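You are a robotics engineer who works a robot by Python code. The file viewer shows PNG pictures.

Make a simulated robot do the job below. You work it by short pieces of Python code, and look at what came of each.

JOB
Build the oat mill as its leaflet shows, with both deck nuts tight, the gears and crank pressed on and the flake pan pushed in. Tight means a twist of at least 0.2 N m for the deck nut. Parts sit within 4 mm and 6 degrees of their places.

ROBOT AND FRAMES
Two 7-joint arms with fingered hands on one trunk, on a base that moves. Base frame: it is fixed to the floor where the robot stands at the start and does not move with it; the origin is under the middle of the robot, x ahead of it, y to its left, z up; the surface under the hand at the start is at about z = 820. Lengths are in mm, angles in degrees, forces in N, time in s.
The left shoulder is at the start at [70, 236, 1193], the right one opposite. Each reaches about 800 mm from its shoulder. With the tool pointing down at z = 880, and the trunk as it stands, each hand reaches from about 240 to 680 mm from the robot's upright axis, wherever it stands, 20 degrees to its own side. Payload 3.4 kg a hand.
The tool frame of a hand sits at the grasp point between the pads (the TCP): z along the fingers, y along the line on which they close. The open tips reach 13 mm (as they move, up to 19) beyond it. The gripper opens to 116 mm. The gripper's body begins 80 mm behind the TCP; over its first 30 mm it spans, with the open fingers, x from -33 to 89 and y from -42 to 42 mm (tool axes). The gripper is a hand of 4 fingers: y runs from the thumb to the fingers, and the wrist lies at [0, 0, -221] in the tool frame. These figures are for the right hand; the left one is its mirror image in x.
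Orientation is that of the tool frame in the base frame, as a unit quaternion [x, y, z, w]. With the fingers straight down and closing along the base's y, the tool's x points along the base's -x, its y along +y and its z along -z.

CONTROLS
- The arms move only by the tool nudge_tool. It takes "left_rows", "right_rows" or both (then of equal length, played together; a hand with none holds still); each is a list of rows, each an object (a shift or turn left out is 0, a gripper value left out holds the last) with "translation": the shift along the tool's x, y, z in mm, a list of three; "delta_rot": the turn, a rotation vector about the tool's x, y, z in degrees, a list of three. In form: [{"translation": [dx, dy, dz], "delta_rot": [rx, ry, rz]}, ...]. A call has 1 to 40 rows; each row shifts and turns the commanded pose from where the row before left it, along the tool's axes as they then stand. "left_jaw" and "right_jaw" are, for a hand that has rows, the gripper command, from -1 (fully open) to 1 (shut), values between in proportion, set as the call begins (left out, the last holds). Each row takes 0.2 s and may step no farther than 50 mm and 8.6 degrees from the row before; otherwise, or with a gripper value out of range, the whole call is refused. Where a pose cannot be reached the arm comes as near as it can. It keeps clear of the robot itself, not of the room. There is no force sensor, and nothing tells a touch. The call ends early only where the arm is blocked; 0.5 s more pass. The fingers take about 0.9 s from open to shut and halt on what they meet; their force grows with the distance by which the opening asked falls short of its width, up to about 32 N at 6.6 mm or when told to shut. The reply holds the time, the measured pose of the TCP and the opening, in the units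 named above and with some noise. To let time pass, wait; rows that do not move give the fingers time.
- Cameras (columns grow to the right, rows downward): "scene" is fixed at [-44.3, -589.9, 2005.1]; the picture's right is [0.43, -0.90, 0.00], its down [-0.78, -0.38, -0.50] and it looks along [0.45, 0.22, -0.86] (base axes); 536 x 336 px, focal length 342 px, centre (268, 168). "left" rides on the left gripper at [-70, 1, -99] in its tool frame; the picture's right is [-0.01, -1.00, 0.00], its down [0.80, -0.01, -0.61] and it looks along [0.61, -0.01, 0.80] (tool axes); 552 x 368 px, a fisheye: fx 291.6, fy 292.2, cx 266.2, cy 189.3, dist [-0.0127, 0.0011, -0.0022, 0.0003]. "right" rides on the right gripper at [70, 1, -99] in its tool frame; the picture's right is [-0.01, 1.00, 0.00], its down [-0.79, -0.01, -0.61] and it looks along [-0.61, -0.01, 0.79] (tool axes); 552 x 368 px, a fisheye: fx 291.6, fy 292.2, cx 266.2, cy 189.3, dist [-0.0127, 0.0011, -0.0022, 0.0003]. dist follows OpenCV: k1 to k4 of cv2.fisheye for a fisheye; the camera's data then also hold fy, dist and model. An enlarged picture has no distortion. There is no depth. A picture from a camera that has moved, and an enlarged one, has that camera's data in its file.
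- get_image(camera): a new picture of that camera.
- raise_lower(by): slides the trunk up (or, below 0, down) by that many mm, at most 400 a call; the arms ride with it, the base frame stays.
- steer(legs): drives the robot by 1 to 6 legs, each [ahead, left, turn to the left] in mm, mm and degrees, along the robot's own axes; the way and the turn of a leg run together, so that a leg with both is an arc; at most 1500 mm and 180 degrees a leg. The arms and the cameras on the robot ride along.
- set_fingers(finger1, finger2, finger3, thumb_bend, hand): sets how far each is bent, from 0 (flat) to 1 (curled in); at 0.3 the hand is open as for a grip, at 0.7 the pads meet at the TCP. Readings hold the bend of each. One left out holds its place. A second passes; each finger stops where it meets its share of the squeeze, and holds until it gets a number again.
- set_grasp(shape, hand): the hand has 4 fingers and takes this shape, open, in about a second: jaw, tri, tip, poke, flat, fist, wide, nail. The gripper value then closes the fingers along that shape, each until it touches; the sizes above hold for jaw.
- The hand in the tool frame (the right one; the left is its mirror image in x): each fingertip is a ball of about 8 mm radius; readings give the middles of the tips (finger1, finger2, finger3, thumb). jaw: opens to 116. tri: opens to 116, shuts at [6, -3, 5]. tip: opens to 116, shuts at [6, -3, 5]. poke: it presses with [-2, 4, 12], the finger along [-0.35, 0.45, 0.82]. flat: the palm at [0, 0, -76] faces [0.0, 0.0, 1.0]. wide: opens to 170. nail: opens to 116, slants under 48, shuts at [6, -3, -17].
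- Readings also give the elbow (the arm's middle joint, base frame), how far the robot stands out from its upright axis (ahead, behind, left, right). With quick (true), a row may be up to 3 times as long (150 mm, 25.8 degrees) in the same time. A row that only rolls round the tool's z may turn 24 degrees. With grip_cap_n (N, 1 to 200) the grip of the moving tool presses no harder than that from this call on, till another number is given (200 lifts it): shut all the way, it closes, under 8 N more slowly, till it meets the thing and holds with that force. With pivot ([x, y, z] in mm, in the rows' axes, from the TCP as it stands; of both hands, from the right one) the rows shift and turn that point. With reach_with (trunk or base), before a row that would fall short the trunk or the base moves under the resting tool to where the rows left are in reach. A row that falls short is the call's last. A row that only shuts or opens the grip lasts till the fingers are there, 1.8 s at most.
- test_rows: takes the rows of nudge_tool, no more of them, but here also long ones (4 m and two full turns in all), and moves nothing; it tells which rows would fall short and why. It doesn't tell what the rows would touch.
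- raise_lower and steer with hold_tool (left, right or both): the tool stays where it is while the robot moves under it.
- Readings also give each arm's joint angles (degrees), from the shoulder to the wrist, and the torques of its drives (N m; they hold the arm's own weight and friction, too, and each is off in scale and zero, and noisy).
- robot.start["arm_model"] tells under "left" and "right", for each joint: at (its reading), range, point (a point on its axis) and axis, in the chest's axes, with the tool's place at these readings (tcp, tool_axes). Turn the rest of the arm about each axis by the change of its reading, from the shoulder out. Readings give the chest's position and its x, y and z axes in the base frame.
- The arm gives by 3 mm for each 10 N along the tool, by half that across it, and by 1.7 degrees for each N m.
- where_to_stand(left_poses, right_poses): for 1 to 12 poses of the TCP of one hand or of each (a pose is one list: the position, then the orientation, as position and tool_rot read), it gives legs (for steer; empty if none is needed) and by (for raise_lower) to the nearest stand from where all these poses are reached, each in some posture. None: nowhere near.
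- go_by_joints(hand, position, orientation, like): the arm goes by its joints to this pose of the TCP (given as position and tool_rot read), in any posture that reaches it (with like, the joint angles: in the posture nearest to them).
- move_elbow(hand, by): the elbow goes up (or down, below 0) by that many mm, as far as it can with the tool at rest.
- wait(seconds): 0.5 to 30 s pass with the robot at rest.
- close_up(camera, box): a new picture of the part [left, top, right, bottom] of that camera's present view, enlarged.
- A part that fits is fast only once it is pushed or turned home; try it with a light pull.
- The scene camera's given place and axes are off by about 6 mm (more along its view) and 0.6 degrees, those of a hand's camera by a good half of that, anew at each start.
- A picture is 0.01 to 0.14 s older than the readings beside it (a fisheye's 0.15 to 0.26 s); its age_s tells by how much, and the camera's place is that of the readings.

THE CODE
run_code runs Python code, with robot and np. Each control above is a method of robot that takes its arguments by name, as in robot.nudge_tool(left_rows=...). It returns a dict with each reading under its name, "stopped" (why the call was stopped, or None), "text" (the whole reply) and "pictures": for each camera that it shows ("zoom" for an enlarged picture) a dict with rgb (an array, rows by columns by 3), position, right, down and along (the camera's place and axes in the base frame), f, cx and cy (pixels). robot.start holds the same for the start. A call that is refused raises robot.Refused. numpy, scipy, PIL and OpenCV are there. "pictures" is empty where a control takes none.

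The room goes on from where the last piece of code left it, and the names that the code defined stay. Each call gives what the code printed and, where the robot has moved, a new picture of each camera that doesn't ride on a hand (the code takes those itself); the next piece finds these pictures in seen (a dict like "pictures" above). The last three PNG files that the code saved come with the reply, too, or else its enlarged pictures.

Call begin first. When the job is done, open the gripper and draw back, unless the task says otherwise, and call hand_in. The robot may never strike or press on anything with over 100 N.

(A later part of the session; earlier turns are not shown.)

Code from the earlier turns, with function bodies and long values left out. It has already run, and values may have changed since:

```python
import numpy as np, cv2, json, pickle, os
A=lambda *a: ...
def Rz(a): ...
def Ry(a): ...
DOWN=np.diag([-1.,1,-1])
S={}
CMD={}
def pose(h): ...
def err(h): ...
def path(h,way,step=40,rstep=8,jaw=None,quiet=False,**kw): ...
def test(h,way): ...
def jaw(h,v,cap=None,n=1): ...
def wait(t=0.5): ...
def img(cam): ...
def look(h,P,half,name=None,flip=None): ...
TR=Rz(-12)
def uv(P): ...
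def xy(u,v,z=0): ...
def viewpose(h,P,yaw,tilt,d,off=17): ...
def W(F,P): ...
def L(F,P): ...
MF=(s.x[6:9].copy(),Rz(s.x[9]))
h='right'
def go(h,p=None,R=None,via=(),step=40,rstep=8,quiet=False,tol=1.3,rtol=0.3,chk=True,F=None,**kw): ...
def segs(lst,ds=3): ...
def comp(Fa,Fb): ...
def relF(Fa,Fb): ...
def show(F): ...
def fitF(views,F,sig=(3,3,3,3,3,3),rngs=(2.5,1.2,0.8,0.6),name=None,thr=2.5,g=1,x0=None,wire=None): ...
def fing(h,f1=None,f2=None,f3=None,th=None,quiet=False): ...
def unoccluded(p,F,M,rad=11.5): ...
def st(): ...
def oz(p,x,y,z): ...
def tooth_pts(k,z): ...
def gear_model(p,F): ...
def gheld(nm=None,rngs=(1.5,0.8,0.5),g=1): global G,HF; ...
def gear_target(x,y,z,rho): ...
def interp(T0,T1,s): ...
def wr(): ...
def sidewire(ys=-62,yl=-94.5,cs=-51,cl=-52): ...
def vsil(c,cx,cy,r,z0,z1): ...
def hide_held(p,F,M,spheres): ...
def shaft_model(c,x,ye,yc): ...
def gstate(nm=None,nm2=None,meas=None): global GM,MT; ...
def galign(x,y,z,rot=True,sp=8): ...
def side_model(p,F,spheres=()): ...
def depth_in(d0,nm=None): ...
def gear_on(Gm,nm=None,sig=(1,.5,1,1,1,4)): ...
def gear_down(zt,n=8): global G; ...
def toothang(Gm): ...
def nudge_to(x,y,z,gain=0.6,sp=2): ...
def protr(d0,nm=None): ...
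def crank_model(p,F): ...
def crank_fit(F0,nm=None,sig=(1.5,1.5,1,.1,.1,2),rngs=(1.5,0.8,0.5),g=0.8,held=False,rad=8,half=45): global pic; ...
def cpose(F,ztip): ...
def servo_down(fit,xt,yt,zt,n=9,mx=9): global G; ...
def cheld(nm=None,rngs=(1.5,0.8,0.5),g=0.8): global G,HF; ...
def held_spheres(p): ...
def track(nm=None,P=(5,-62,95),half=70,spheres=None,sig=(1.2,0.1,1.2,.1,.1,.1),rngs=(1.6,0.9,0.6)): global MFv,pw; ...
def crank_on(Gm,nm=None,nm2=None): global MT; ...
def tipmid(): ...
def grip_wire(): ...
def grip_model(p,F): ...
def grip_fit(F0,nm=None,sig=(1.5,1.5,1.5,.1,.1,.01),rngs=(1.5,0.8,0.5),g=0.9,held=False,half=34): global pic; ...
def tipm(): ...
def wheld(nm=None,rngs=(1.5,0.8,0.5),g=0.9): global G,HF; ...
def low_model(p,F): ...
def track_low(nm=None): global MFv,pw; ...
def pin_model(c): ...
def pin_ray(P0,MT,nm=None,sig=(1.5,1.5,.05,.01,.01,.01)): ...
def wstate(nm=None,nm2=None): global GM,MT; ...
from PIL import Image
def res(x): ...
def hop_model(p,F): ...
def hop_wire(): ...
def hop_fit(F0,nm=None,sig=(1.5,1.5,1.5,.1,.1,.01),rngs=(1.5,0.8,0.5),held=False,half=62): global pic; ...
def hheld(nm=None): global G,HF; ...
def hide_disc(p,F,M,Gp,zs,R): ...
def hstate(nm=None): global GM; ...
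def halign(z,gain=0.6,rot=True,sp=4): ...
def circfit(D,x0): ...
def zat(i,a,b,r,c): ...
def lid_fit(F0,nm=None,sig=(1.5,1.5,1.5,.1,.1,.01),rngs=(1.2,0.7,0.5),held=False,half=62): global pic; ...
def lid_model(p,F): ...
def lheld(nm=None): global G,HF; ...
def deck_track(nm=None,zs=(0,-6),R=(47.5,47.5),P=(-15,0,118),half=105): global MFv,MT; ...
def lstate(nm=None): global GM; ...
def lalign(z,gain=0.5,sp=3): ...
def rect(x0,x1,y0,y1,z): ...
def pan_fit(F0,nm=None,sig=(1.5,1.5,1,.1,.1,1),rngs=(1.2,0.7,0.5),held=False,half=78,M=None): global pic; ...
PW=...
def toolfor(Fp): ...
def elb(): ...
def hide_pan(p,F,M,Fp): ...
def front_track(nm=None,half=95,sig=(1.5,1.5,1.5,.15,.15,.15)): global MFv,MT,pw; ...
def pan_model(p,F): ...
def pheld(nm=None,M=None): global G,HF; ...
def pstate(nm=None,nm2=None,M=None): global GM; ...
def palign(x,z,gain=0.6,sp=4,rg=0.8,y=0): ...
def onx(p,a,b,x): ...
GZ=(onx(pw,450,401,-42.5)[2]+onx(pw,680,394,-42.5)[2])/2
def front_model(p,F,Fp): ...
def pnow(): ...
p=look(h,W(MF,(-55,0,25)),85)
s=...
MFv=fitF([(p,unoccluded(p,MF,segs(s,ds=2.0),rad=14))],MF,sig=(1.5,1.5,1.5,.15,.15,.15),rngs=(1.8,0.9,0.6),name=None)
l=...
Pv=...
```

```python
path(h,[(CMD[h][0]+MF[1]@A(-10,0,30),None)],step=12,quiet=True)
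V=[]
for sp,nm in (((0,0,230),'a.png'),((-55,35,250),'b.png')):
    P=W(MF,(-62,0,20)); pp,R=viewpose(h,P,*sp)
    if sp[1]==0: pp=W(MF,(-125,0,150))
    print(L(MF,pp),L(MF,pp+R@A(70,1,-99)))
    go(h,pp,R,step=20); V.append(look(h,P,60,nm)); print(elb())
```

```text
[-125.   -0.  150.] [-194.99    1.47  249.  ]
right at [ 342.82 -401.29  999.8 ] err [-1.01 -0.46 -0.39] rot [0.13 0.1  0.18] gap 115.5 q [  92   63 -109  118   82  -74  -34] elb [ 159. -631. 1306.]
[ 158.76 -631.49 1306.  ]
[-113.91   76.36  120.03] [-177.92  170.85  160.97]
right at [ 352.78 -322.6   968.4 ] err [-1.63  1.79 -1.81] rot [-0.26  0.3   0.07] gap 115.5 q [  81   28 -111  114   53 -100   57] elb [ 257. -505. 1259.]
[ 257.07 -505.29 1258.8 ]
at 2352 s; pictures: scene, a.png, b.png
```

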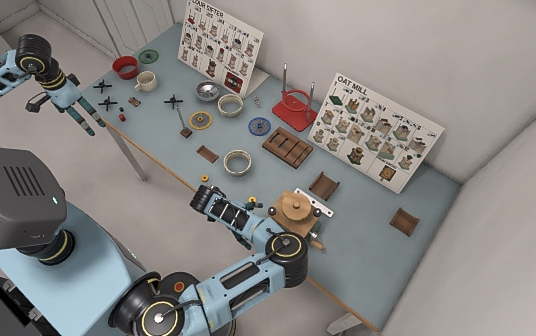

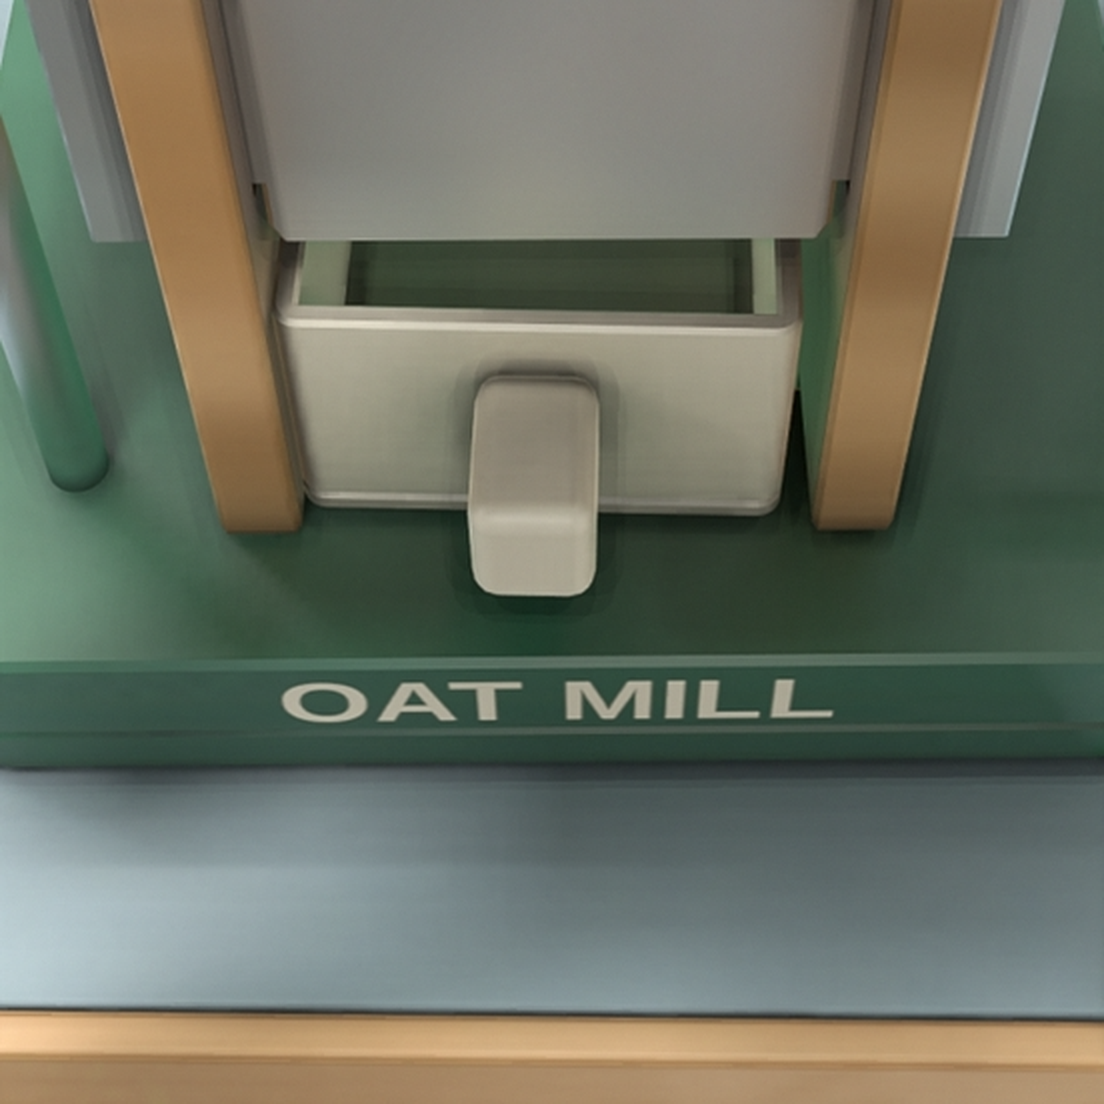

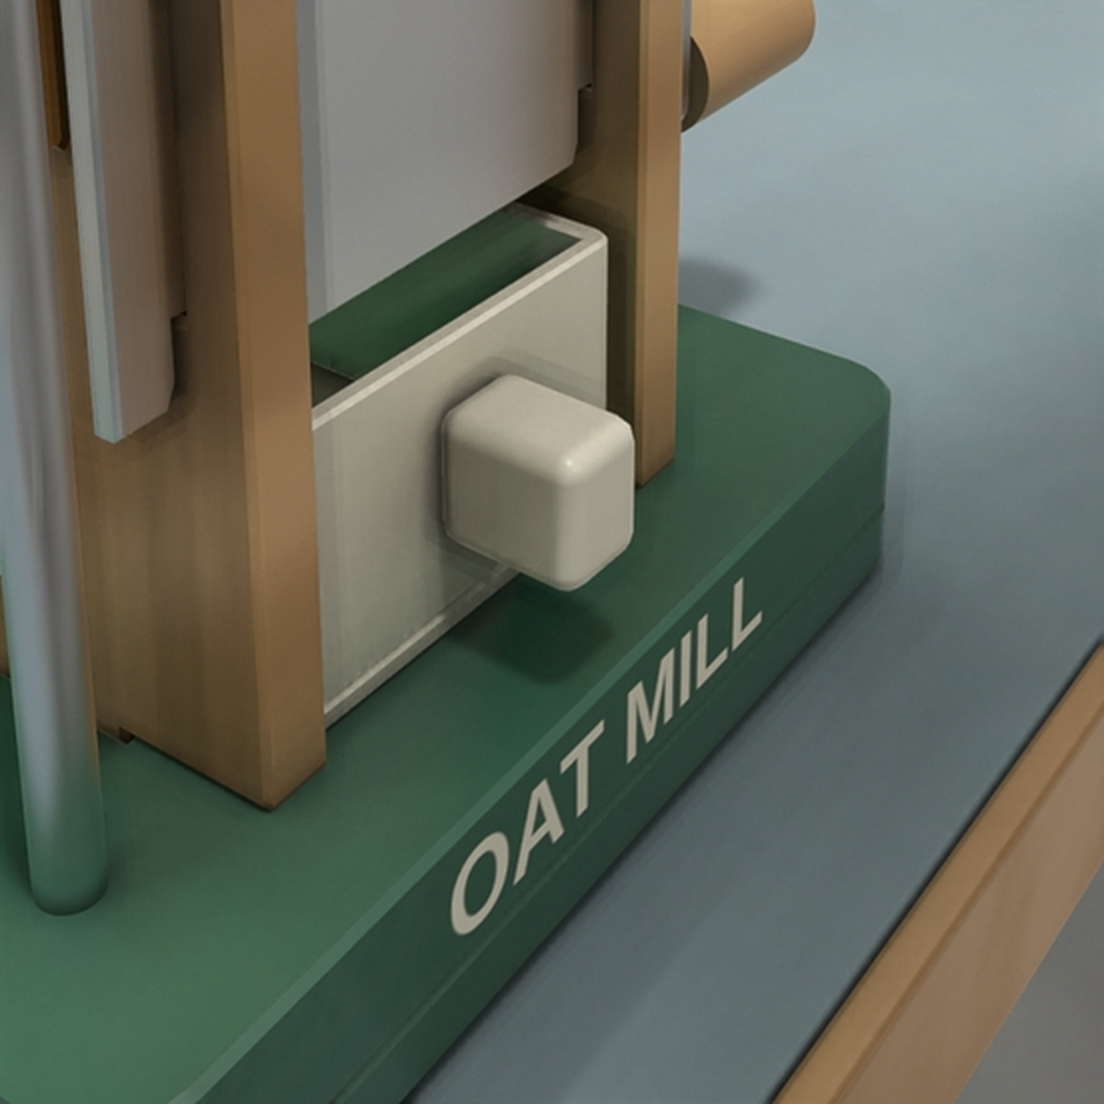

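```python
P=W(MF,(-16,-72,72)); pp,R=viewpose(h,P,0,55,270); print(L(MF,pp),L(MF,pp+R@A(70,1,-99)),L(MF,pp+R@A(0,0,-221)))
via=[(W(MF,(-170,30,125)),TR@Rz(-25)@Ry(-35)@DOWN)]
print(test(h,via+[(pp,R)]))
```

```text
[-156.34  -70.27  139.37] [-277.58  -68.46  138.81] [-337.37  -69.06  266.13]
right hand would fall short: row 5, 6, 7, 8 (row 5: joint 4 at its end (1 is at the shoulder); short by 7.0 mm and 2.0 degrees; another posture of the arm reaches the last pose; with reach_with the robot looks for a place from which the rows are in reach)
right fingertips at the last pose, as now bent (base frame): [[215.0, -459.0, 972.0], [237.0, -464.0, 1003.0], [209.0, -593.0, 1003.0], [188.0, -589.0, 973.0]]
at 2352 s; pictures: scene
```

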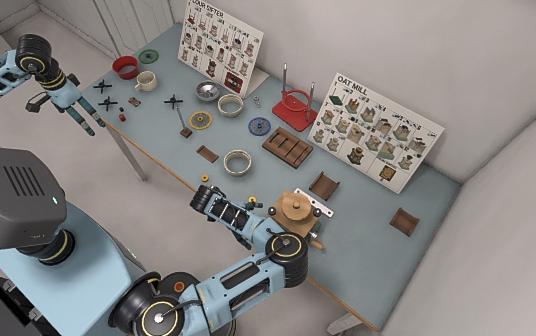

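```python
R=MF[1]@Ry(-35)@DOWN; pp=W(MF,(-140,-56,64))
via=[(W(MF,(-150,30,110)),TR@Rz(-25)@Ry(-35)@DOWN)]
print(test(h,via+[(pp,R)]))
go(h,pp,R,via=via,step=20); print(elb())
pa=look(h,W(MF,(-16,-82,68)),62,'a.png')
pb=look(h,W(MF,(-16,-58,86)),26,'b.png')
```

```text
every row is in reach
right fingertips at the last pose, as now bent (base frame): [[228.0, -448.0, 900.0], [258.0, -454.0, 921.0], [232.0, -583.0, 922.0], [202.0, -577.0, 901.0]]
right at [ 328.77 -455.91  914.5 ] err [-0.43  1.02  0.31] rot [-0.34 -0.05  0.08] gap 115.5 q [  79   80 -128  131    8  -48    0] elb [  76. -667. 1278.]
[  75.97 -666.67 1277.8 ]
at 2357 s; pictures: scene, a.png, b.png
```

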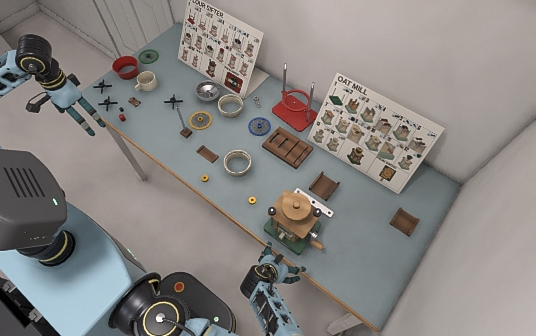

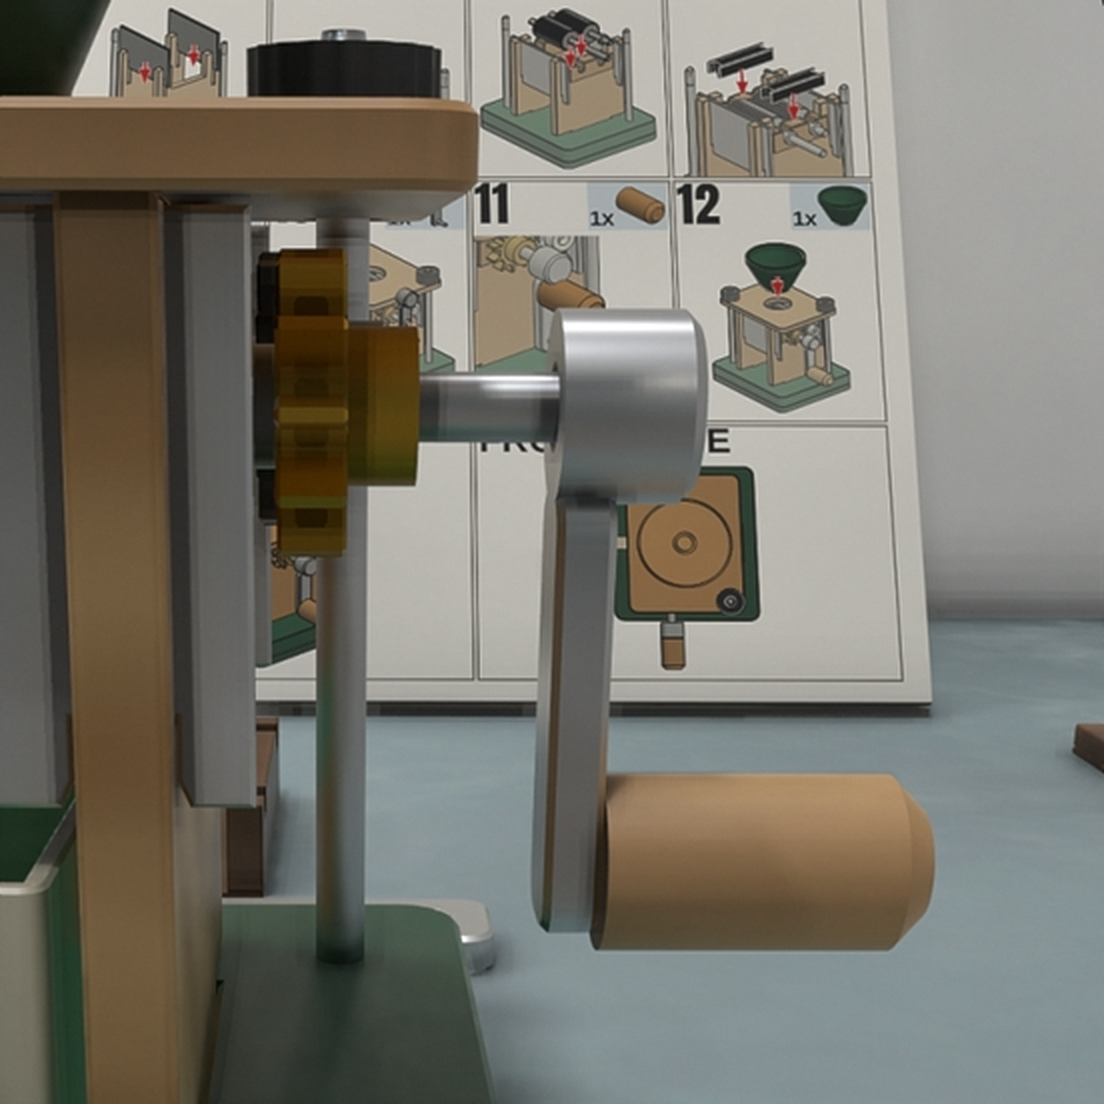

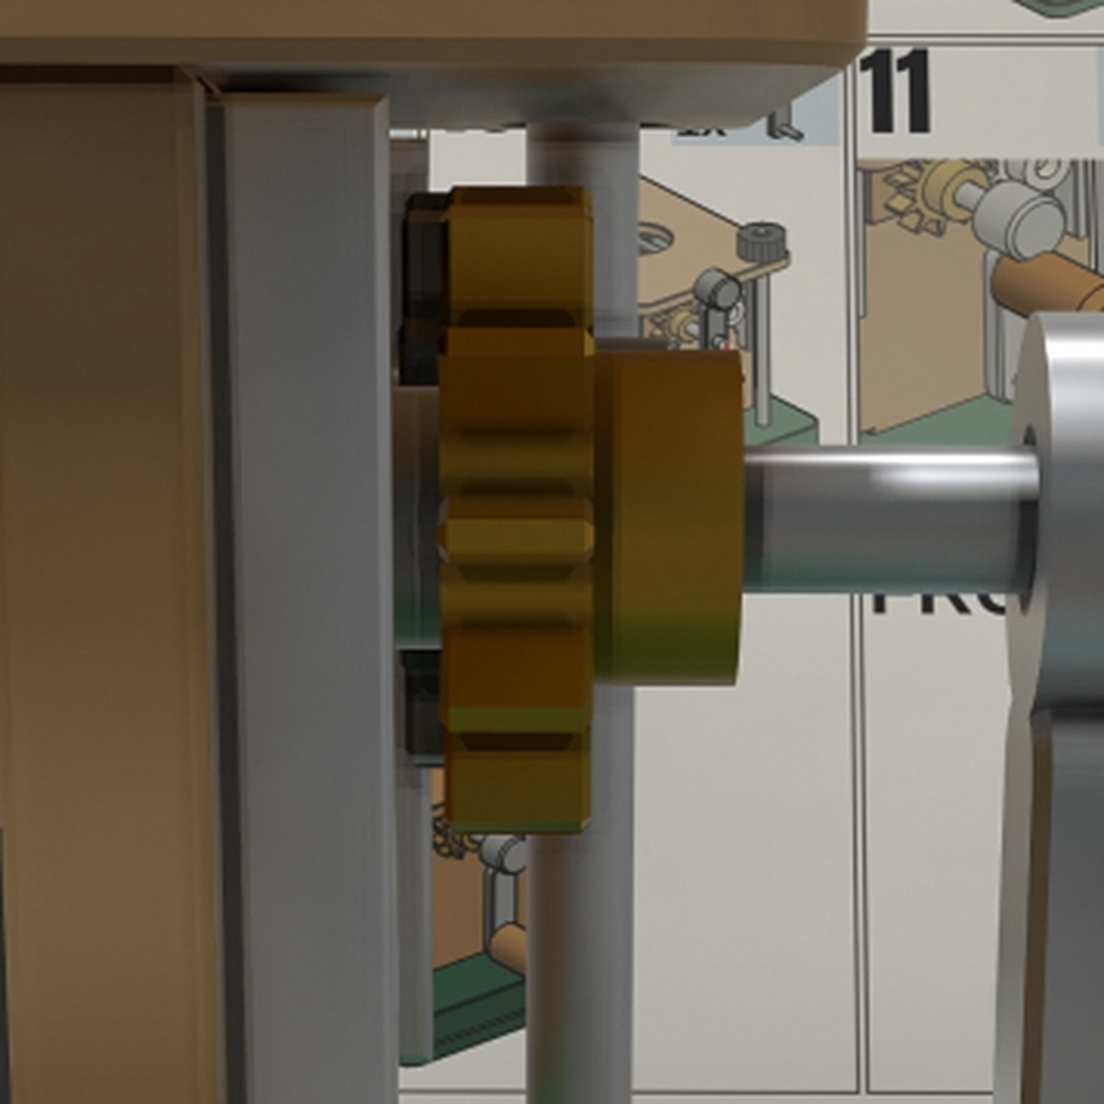

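```python
def onxp(p,a,b,x,F):
    P1=L(F,oz(p,a,b,850)); P0=L(F,p['position']); t=(x-P0[0])/(P1[0]-P0[0]); return P0+(P1-P0)*t
s=[((-51.3,y,3),(-51.3,y,105)) for y in(-41,-31)]+[((-56,-66,110.5),(-56,-25,110.5))]+vsil(L(MF,pa['position']),42,-60,4,4,60)+[((70,-66,-0.5),(70,-45,-0.5))]
MFv=fitF([(pa,segs(s,ds=1.5))],MF,sig=(0.7,1.5,1.5,.15,.15,.15),rngs=(1.8,0.9,0.6),name=None); print(show(relF(MF,MFv)))
for n,(a,b,x) in dict(plate_out=(170,600,-51.3),gear_in=(277,270,-16),gear_out=(347,270,-16),hub_end=(419,400,-16),crank_in=(556,310,-16),crank_out=(708,400,-16),grip_in=(600,775,-16),grip_end=(935,860,-20)).items(): print(n,onxp(pa,a,b,x,MFv))
print('white in',onxp(pb,403,230,16,MFv),'brass in',onxp(pb,447,230,-16,MFv))
go(h,W(MF,(-110,-175,130)),MF[1]@Ry(-25)@DOWN,via=[(W(MF,(-150,-130,110)),MF[1]@Ry(-30)@DOWN)],step=20); print(elb())
go(h,W(MF,(40,-190,140)),MF[1]@Ry(-30)@DOWN,step=20); print(elb())
p=img('right'); Image.fromarray(p['rgb'][::-1,::-1]).save('a.png')
```

```text
fit [-0.65 -0.19  0.62  0.07  0.01  0.23] sd [0.48 0.05 0.09 0.06 0.08 0.05] inl 225 / 257
[-0.65 -0.19  0.62] [0.07 0.01 0.23]
plate_out [-51.3  -41.24  70.72]
gear_in [-16.   -51.62 102.44]
gear_out [-16.   -59.53 102.47]
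hub_end [-16.   -67.92  88.23]
crank_in [-16.   -83.35  98.22]
crank_out [ -16.   -101.31   88.33]
grip_in [-16.   -90.85  43.76]
grip_end [ -20.   -131.68   34.13]
white in [ 16.   -48.57 102.6 ] brass in [-16.   -51.72 102.55]
right at [ 360.64 -573.14  980.9 ] err [0.65 2.58 0.71] rot [-0.23  0.42 -0.43] gap 115.5 q [  86   96 -111  120   62  -47  -55] elb [   3. -674. 1300.]
[   3.4  -674.43 1300.4 ]
right at [ 509.78 -590.82  990.1 ] err [-0.32 -1.1  -0.09] rot [ 0.3  -0.09 -0.18] gap 115.5 q [  84   72 -105   89   75  -41  -65] elb [ 118. -652. 1290.]
[ 118.35 -652.04 1290.3 ]
at 2367 s; pictures: scene, a.png
```

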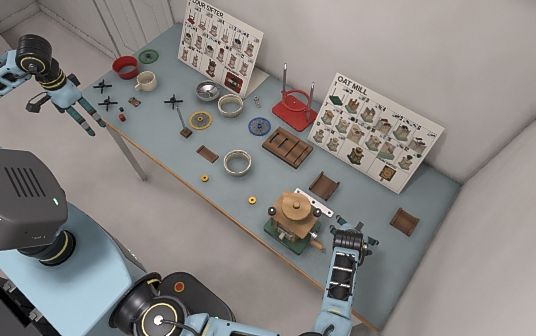

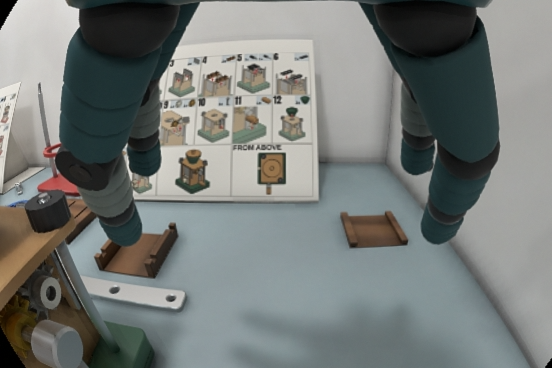

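```python
go(h,xy(590,-590,950),TR@Ry(-35)@DOWN,step=20); print(elb())
p=img('right')
Pl=xy(850,-565,868)
pl=look(h,Pl,48,'a.png')
```

```text
right at [ 590.71 -589.67  950.3 ] err [0.71 0.33 0.3 ] rot [ 0.05 -0.13 -0.02] gap 115.5 q [  76   54 -103   62   85  -30  -75] elb [ 186. -604. 1259.]
[ 185.8  -604.28 1259.2 ]
at 2369 s; pictures: scene, a.png
```

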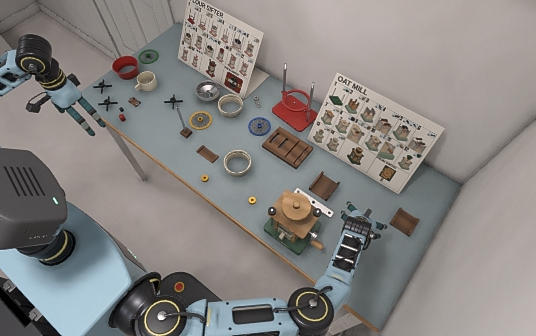

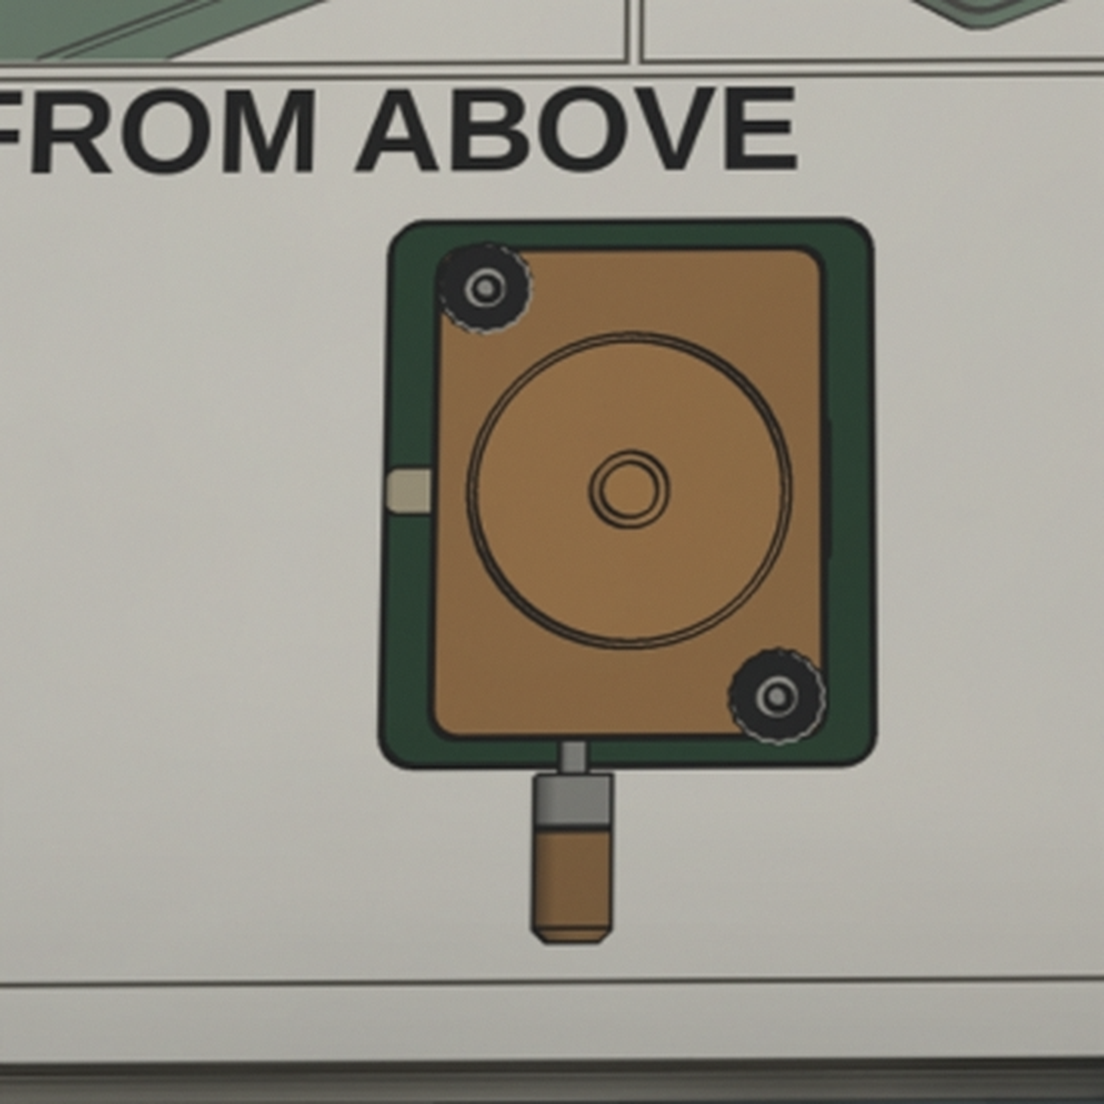

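```python
go(h,W(MF,(10,-195,150)),MF[1]@Rz(20)@Ry(-25)@DOWN,step=20)
P=W(MF,(0,-40,85)); pp,R=viewpose(h,P,70,32,265); print(L(MF,pp),'wrist',uv(pp+R@A(0,0,-221)),'cam',uv(pp+R@A(70,1,-99)))
pp=W(MF,(-55,-190,135)); R=TR@Rz(62)@Ry(-32)@DOWN; print('wrist',uv(pp+R@A(0,0,-221)),'cam',uv(pp+R@A(70,1,-99)))
print(test(h,[(pp,R)]))
go(h,pp,R,step=20); print(elb())
p=look(h,W(MF,(0,-30,85)),115,'a.png')
```

```text
right at [ 481.16 -595.17 1000.9 ] err [ 1.03 -0.25  0.71] rot [ 0.15 -0.13 -0.01] gap 115.5 q [  81   76  -98   86   94  -48 -102] elb [  99. -657. 1293.]
[ -35.16 -132.44  198.82] wrist [ 394.5  -642.71 1236.42] cam [ 395.37 -637.4  1095.87]
wrist [ 360.12 -693.76 1172.6 ] cam [ 361.72 -688.62 1032.05]
every row is in reach
right fingertips at the last pose, as now bent (base frame): [[226.0, -634.0, 970.0], [247.0, -609.0, 990.0], [348.0, -694.0, 991.0], [328.0, -718.0, 971.0]]
right at [ 413.97 -590.74  984.2 ] err [-1.13 -0.38 -0.99] rot [ 0.02 -0.14 -0.05] gap 115.5 q [  70   80  -92   80  125  -57 -168] elb [  76. -661. 1286.]
[  75.61 -661.13 1286.2 ]
at 2377 s; pictures: scene, a.png
```

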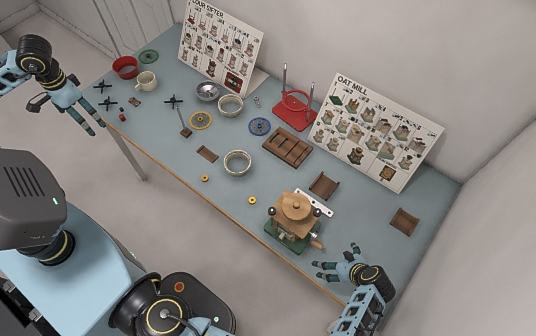

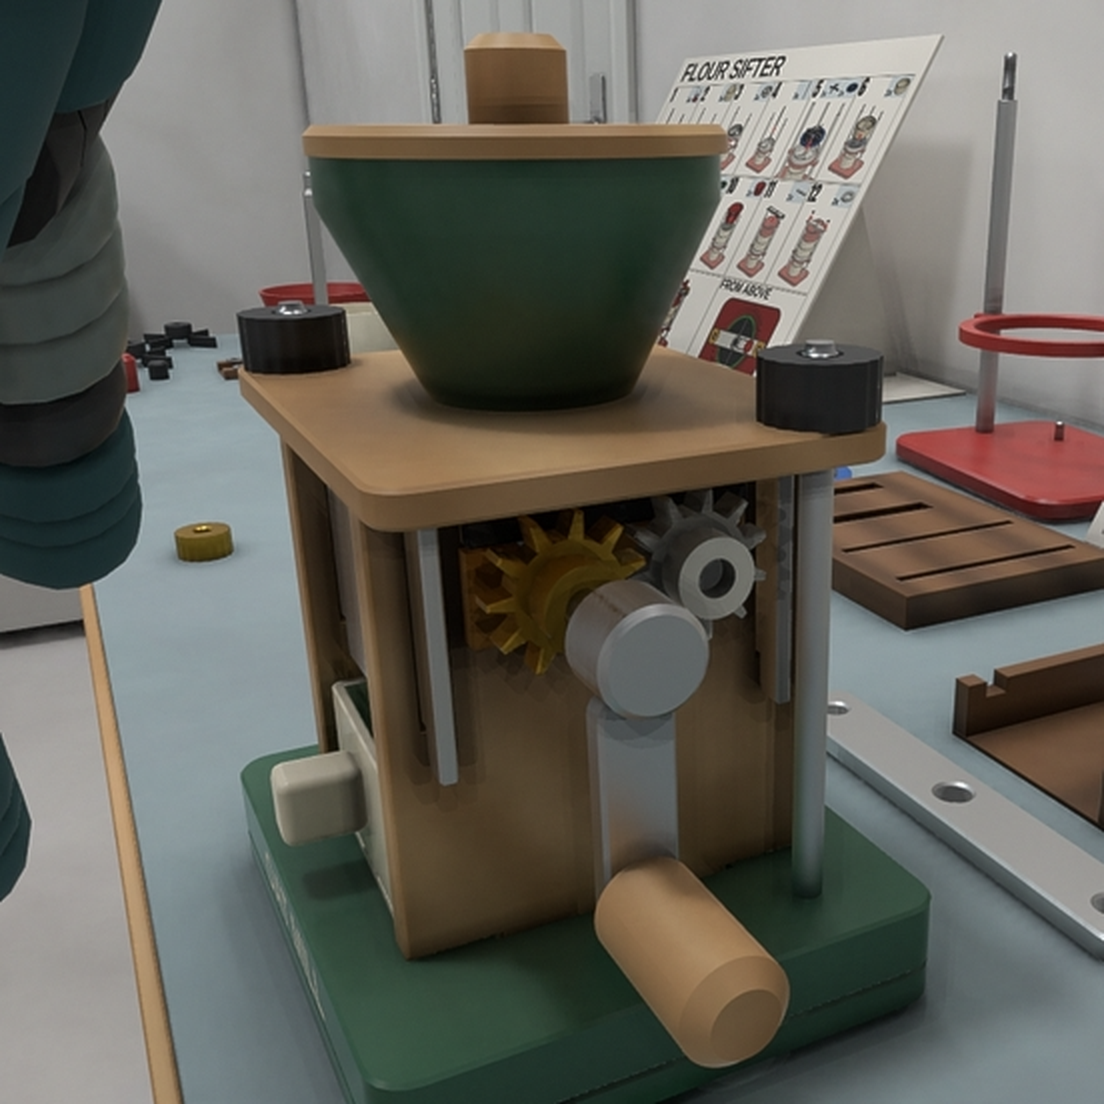

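```python
go(h,xy(400,-600,1060),TR@Rz(30)@Ry(-15)@DOWN,step=20)
go(h,xy(300,-560,1080),TR@DOWN,step=20); print(elb())
wait(3)
now=img('scene')['rgb']; s0=robot.start['pictures']['scene']['rgb']
Image.fromarray(np.vstack([s0,now])).resize((1072,1344),Image.LANCZOS).save('a.png')
r=robot.close_up(camera='scene',box=[250,175,370,258]); Image.fromarray(r['pictures']['zoom']['rgb']).save('b.png')
print(S['right_finger_gap'],S['left_finger_gap'] if 'left_finger_gap' in S else None)
```

```text
right at [ 398.32 -598.87 1058.5 ] err [-1.68  1.13 -1.5 ] rot [-0.27  0.07 -0.17] gap 115.5 q [  80   88  -86  101   92  -70 -107] elb [  45. -672. 1304.]
right at [ 300.06 -560.36 1078.8 ] err [ 0.06 -0.36 -1.2 ] rot [-0.09  0.24 -0.05] gap 115.5 q [ 80  94 -82 121  89 -88 -62] elb [  17. -674. 1311.]
[  16.7  -673.55 1311.3 ]
115.5 116.2
at 2387 s; pictures: scene, a.png, b.png
```

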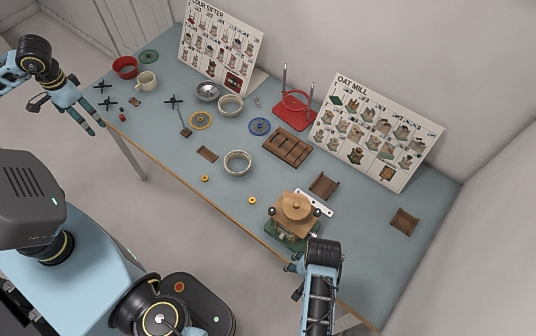

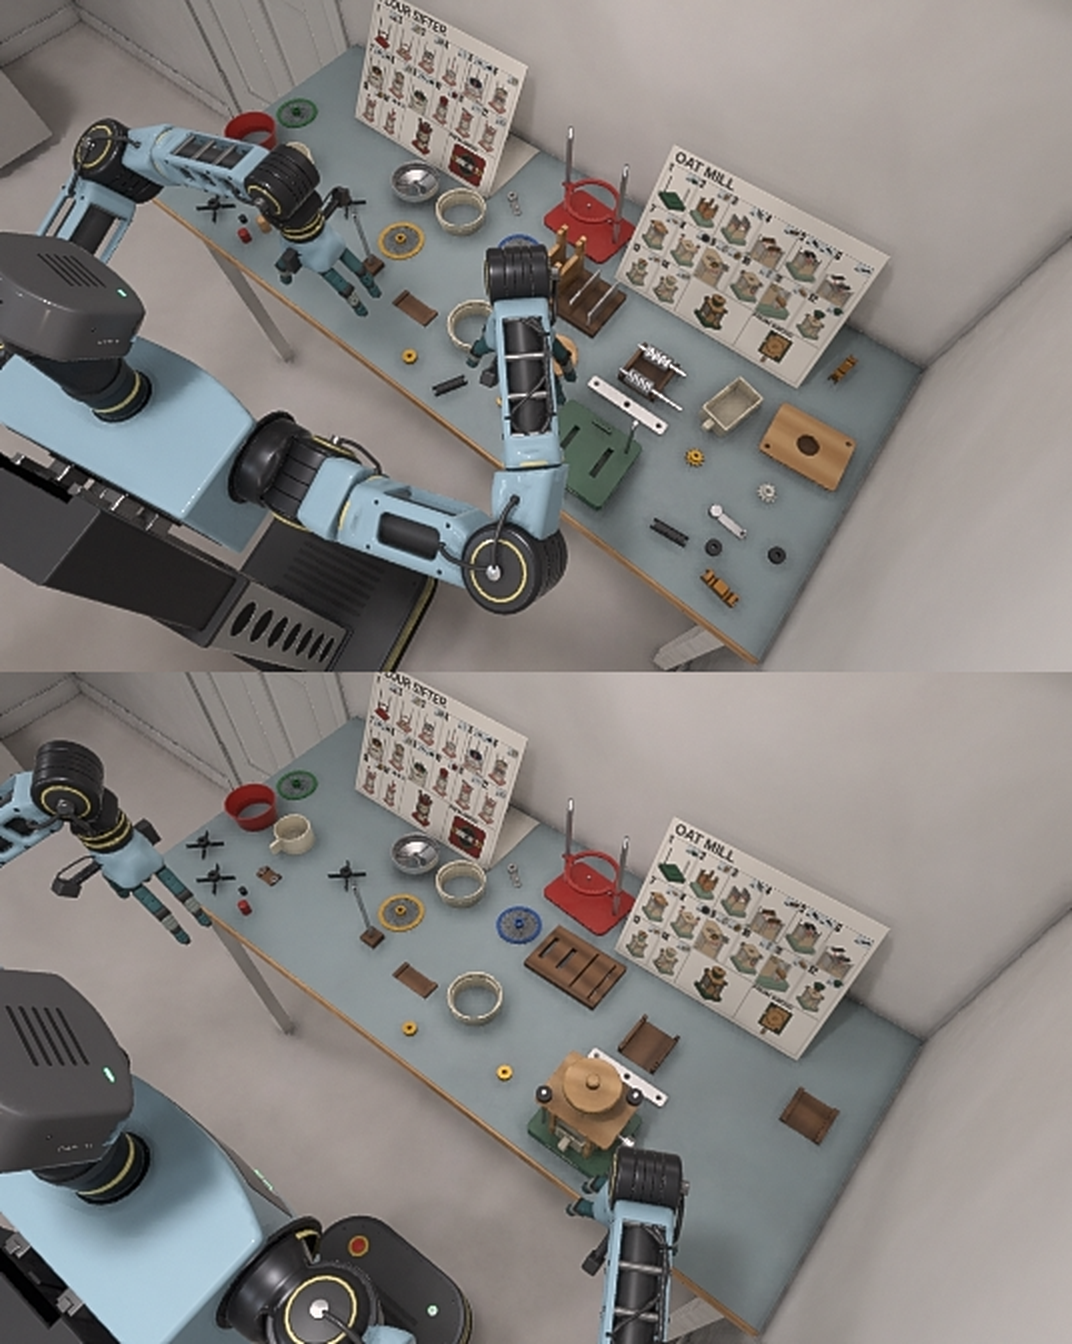

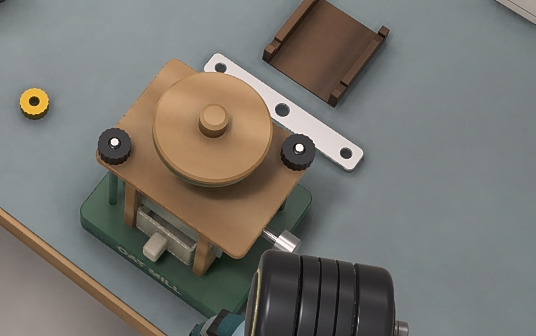

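Request:
hand_in()

```text
Handed in.
```

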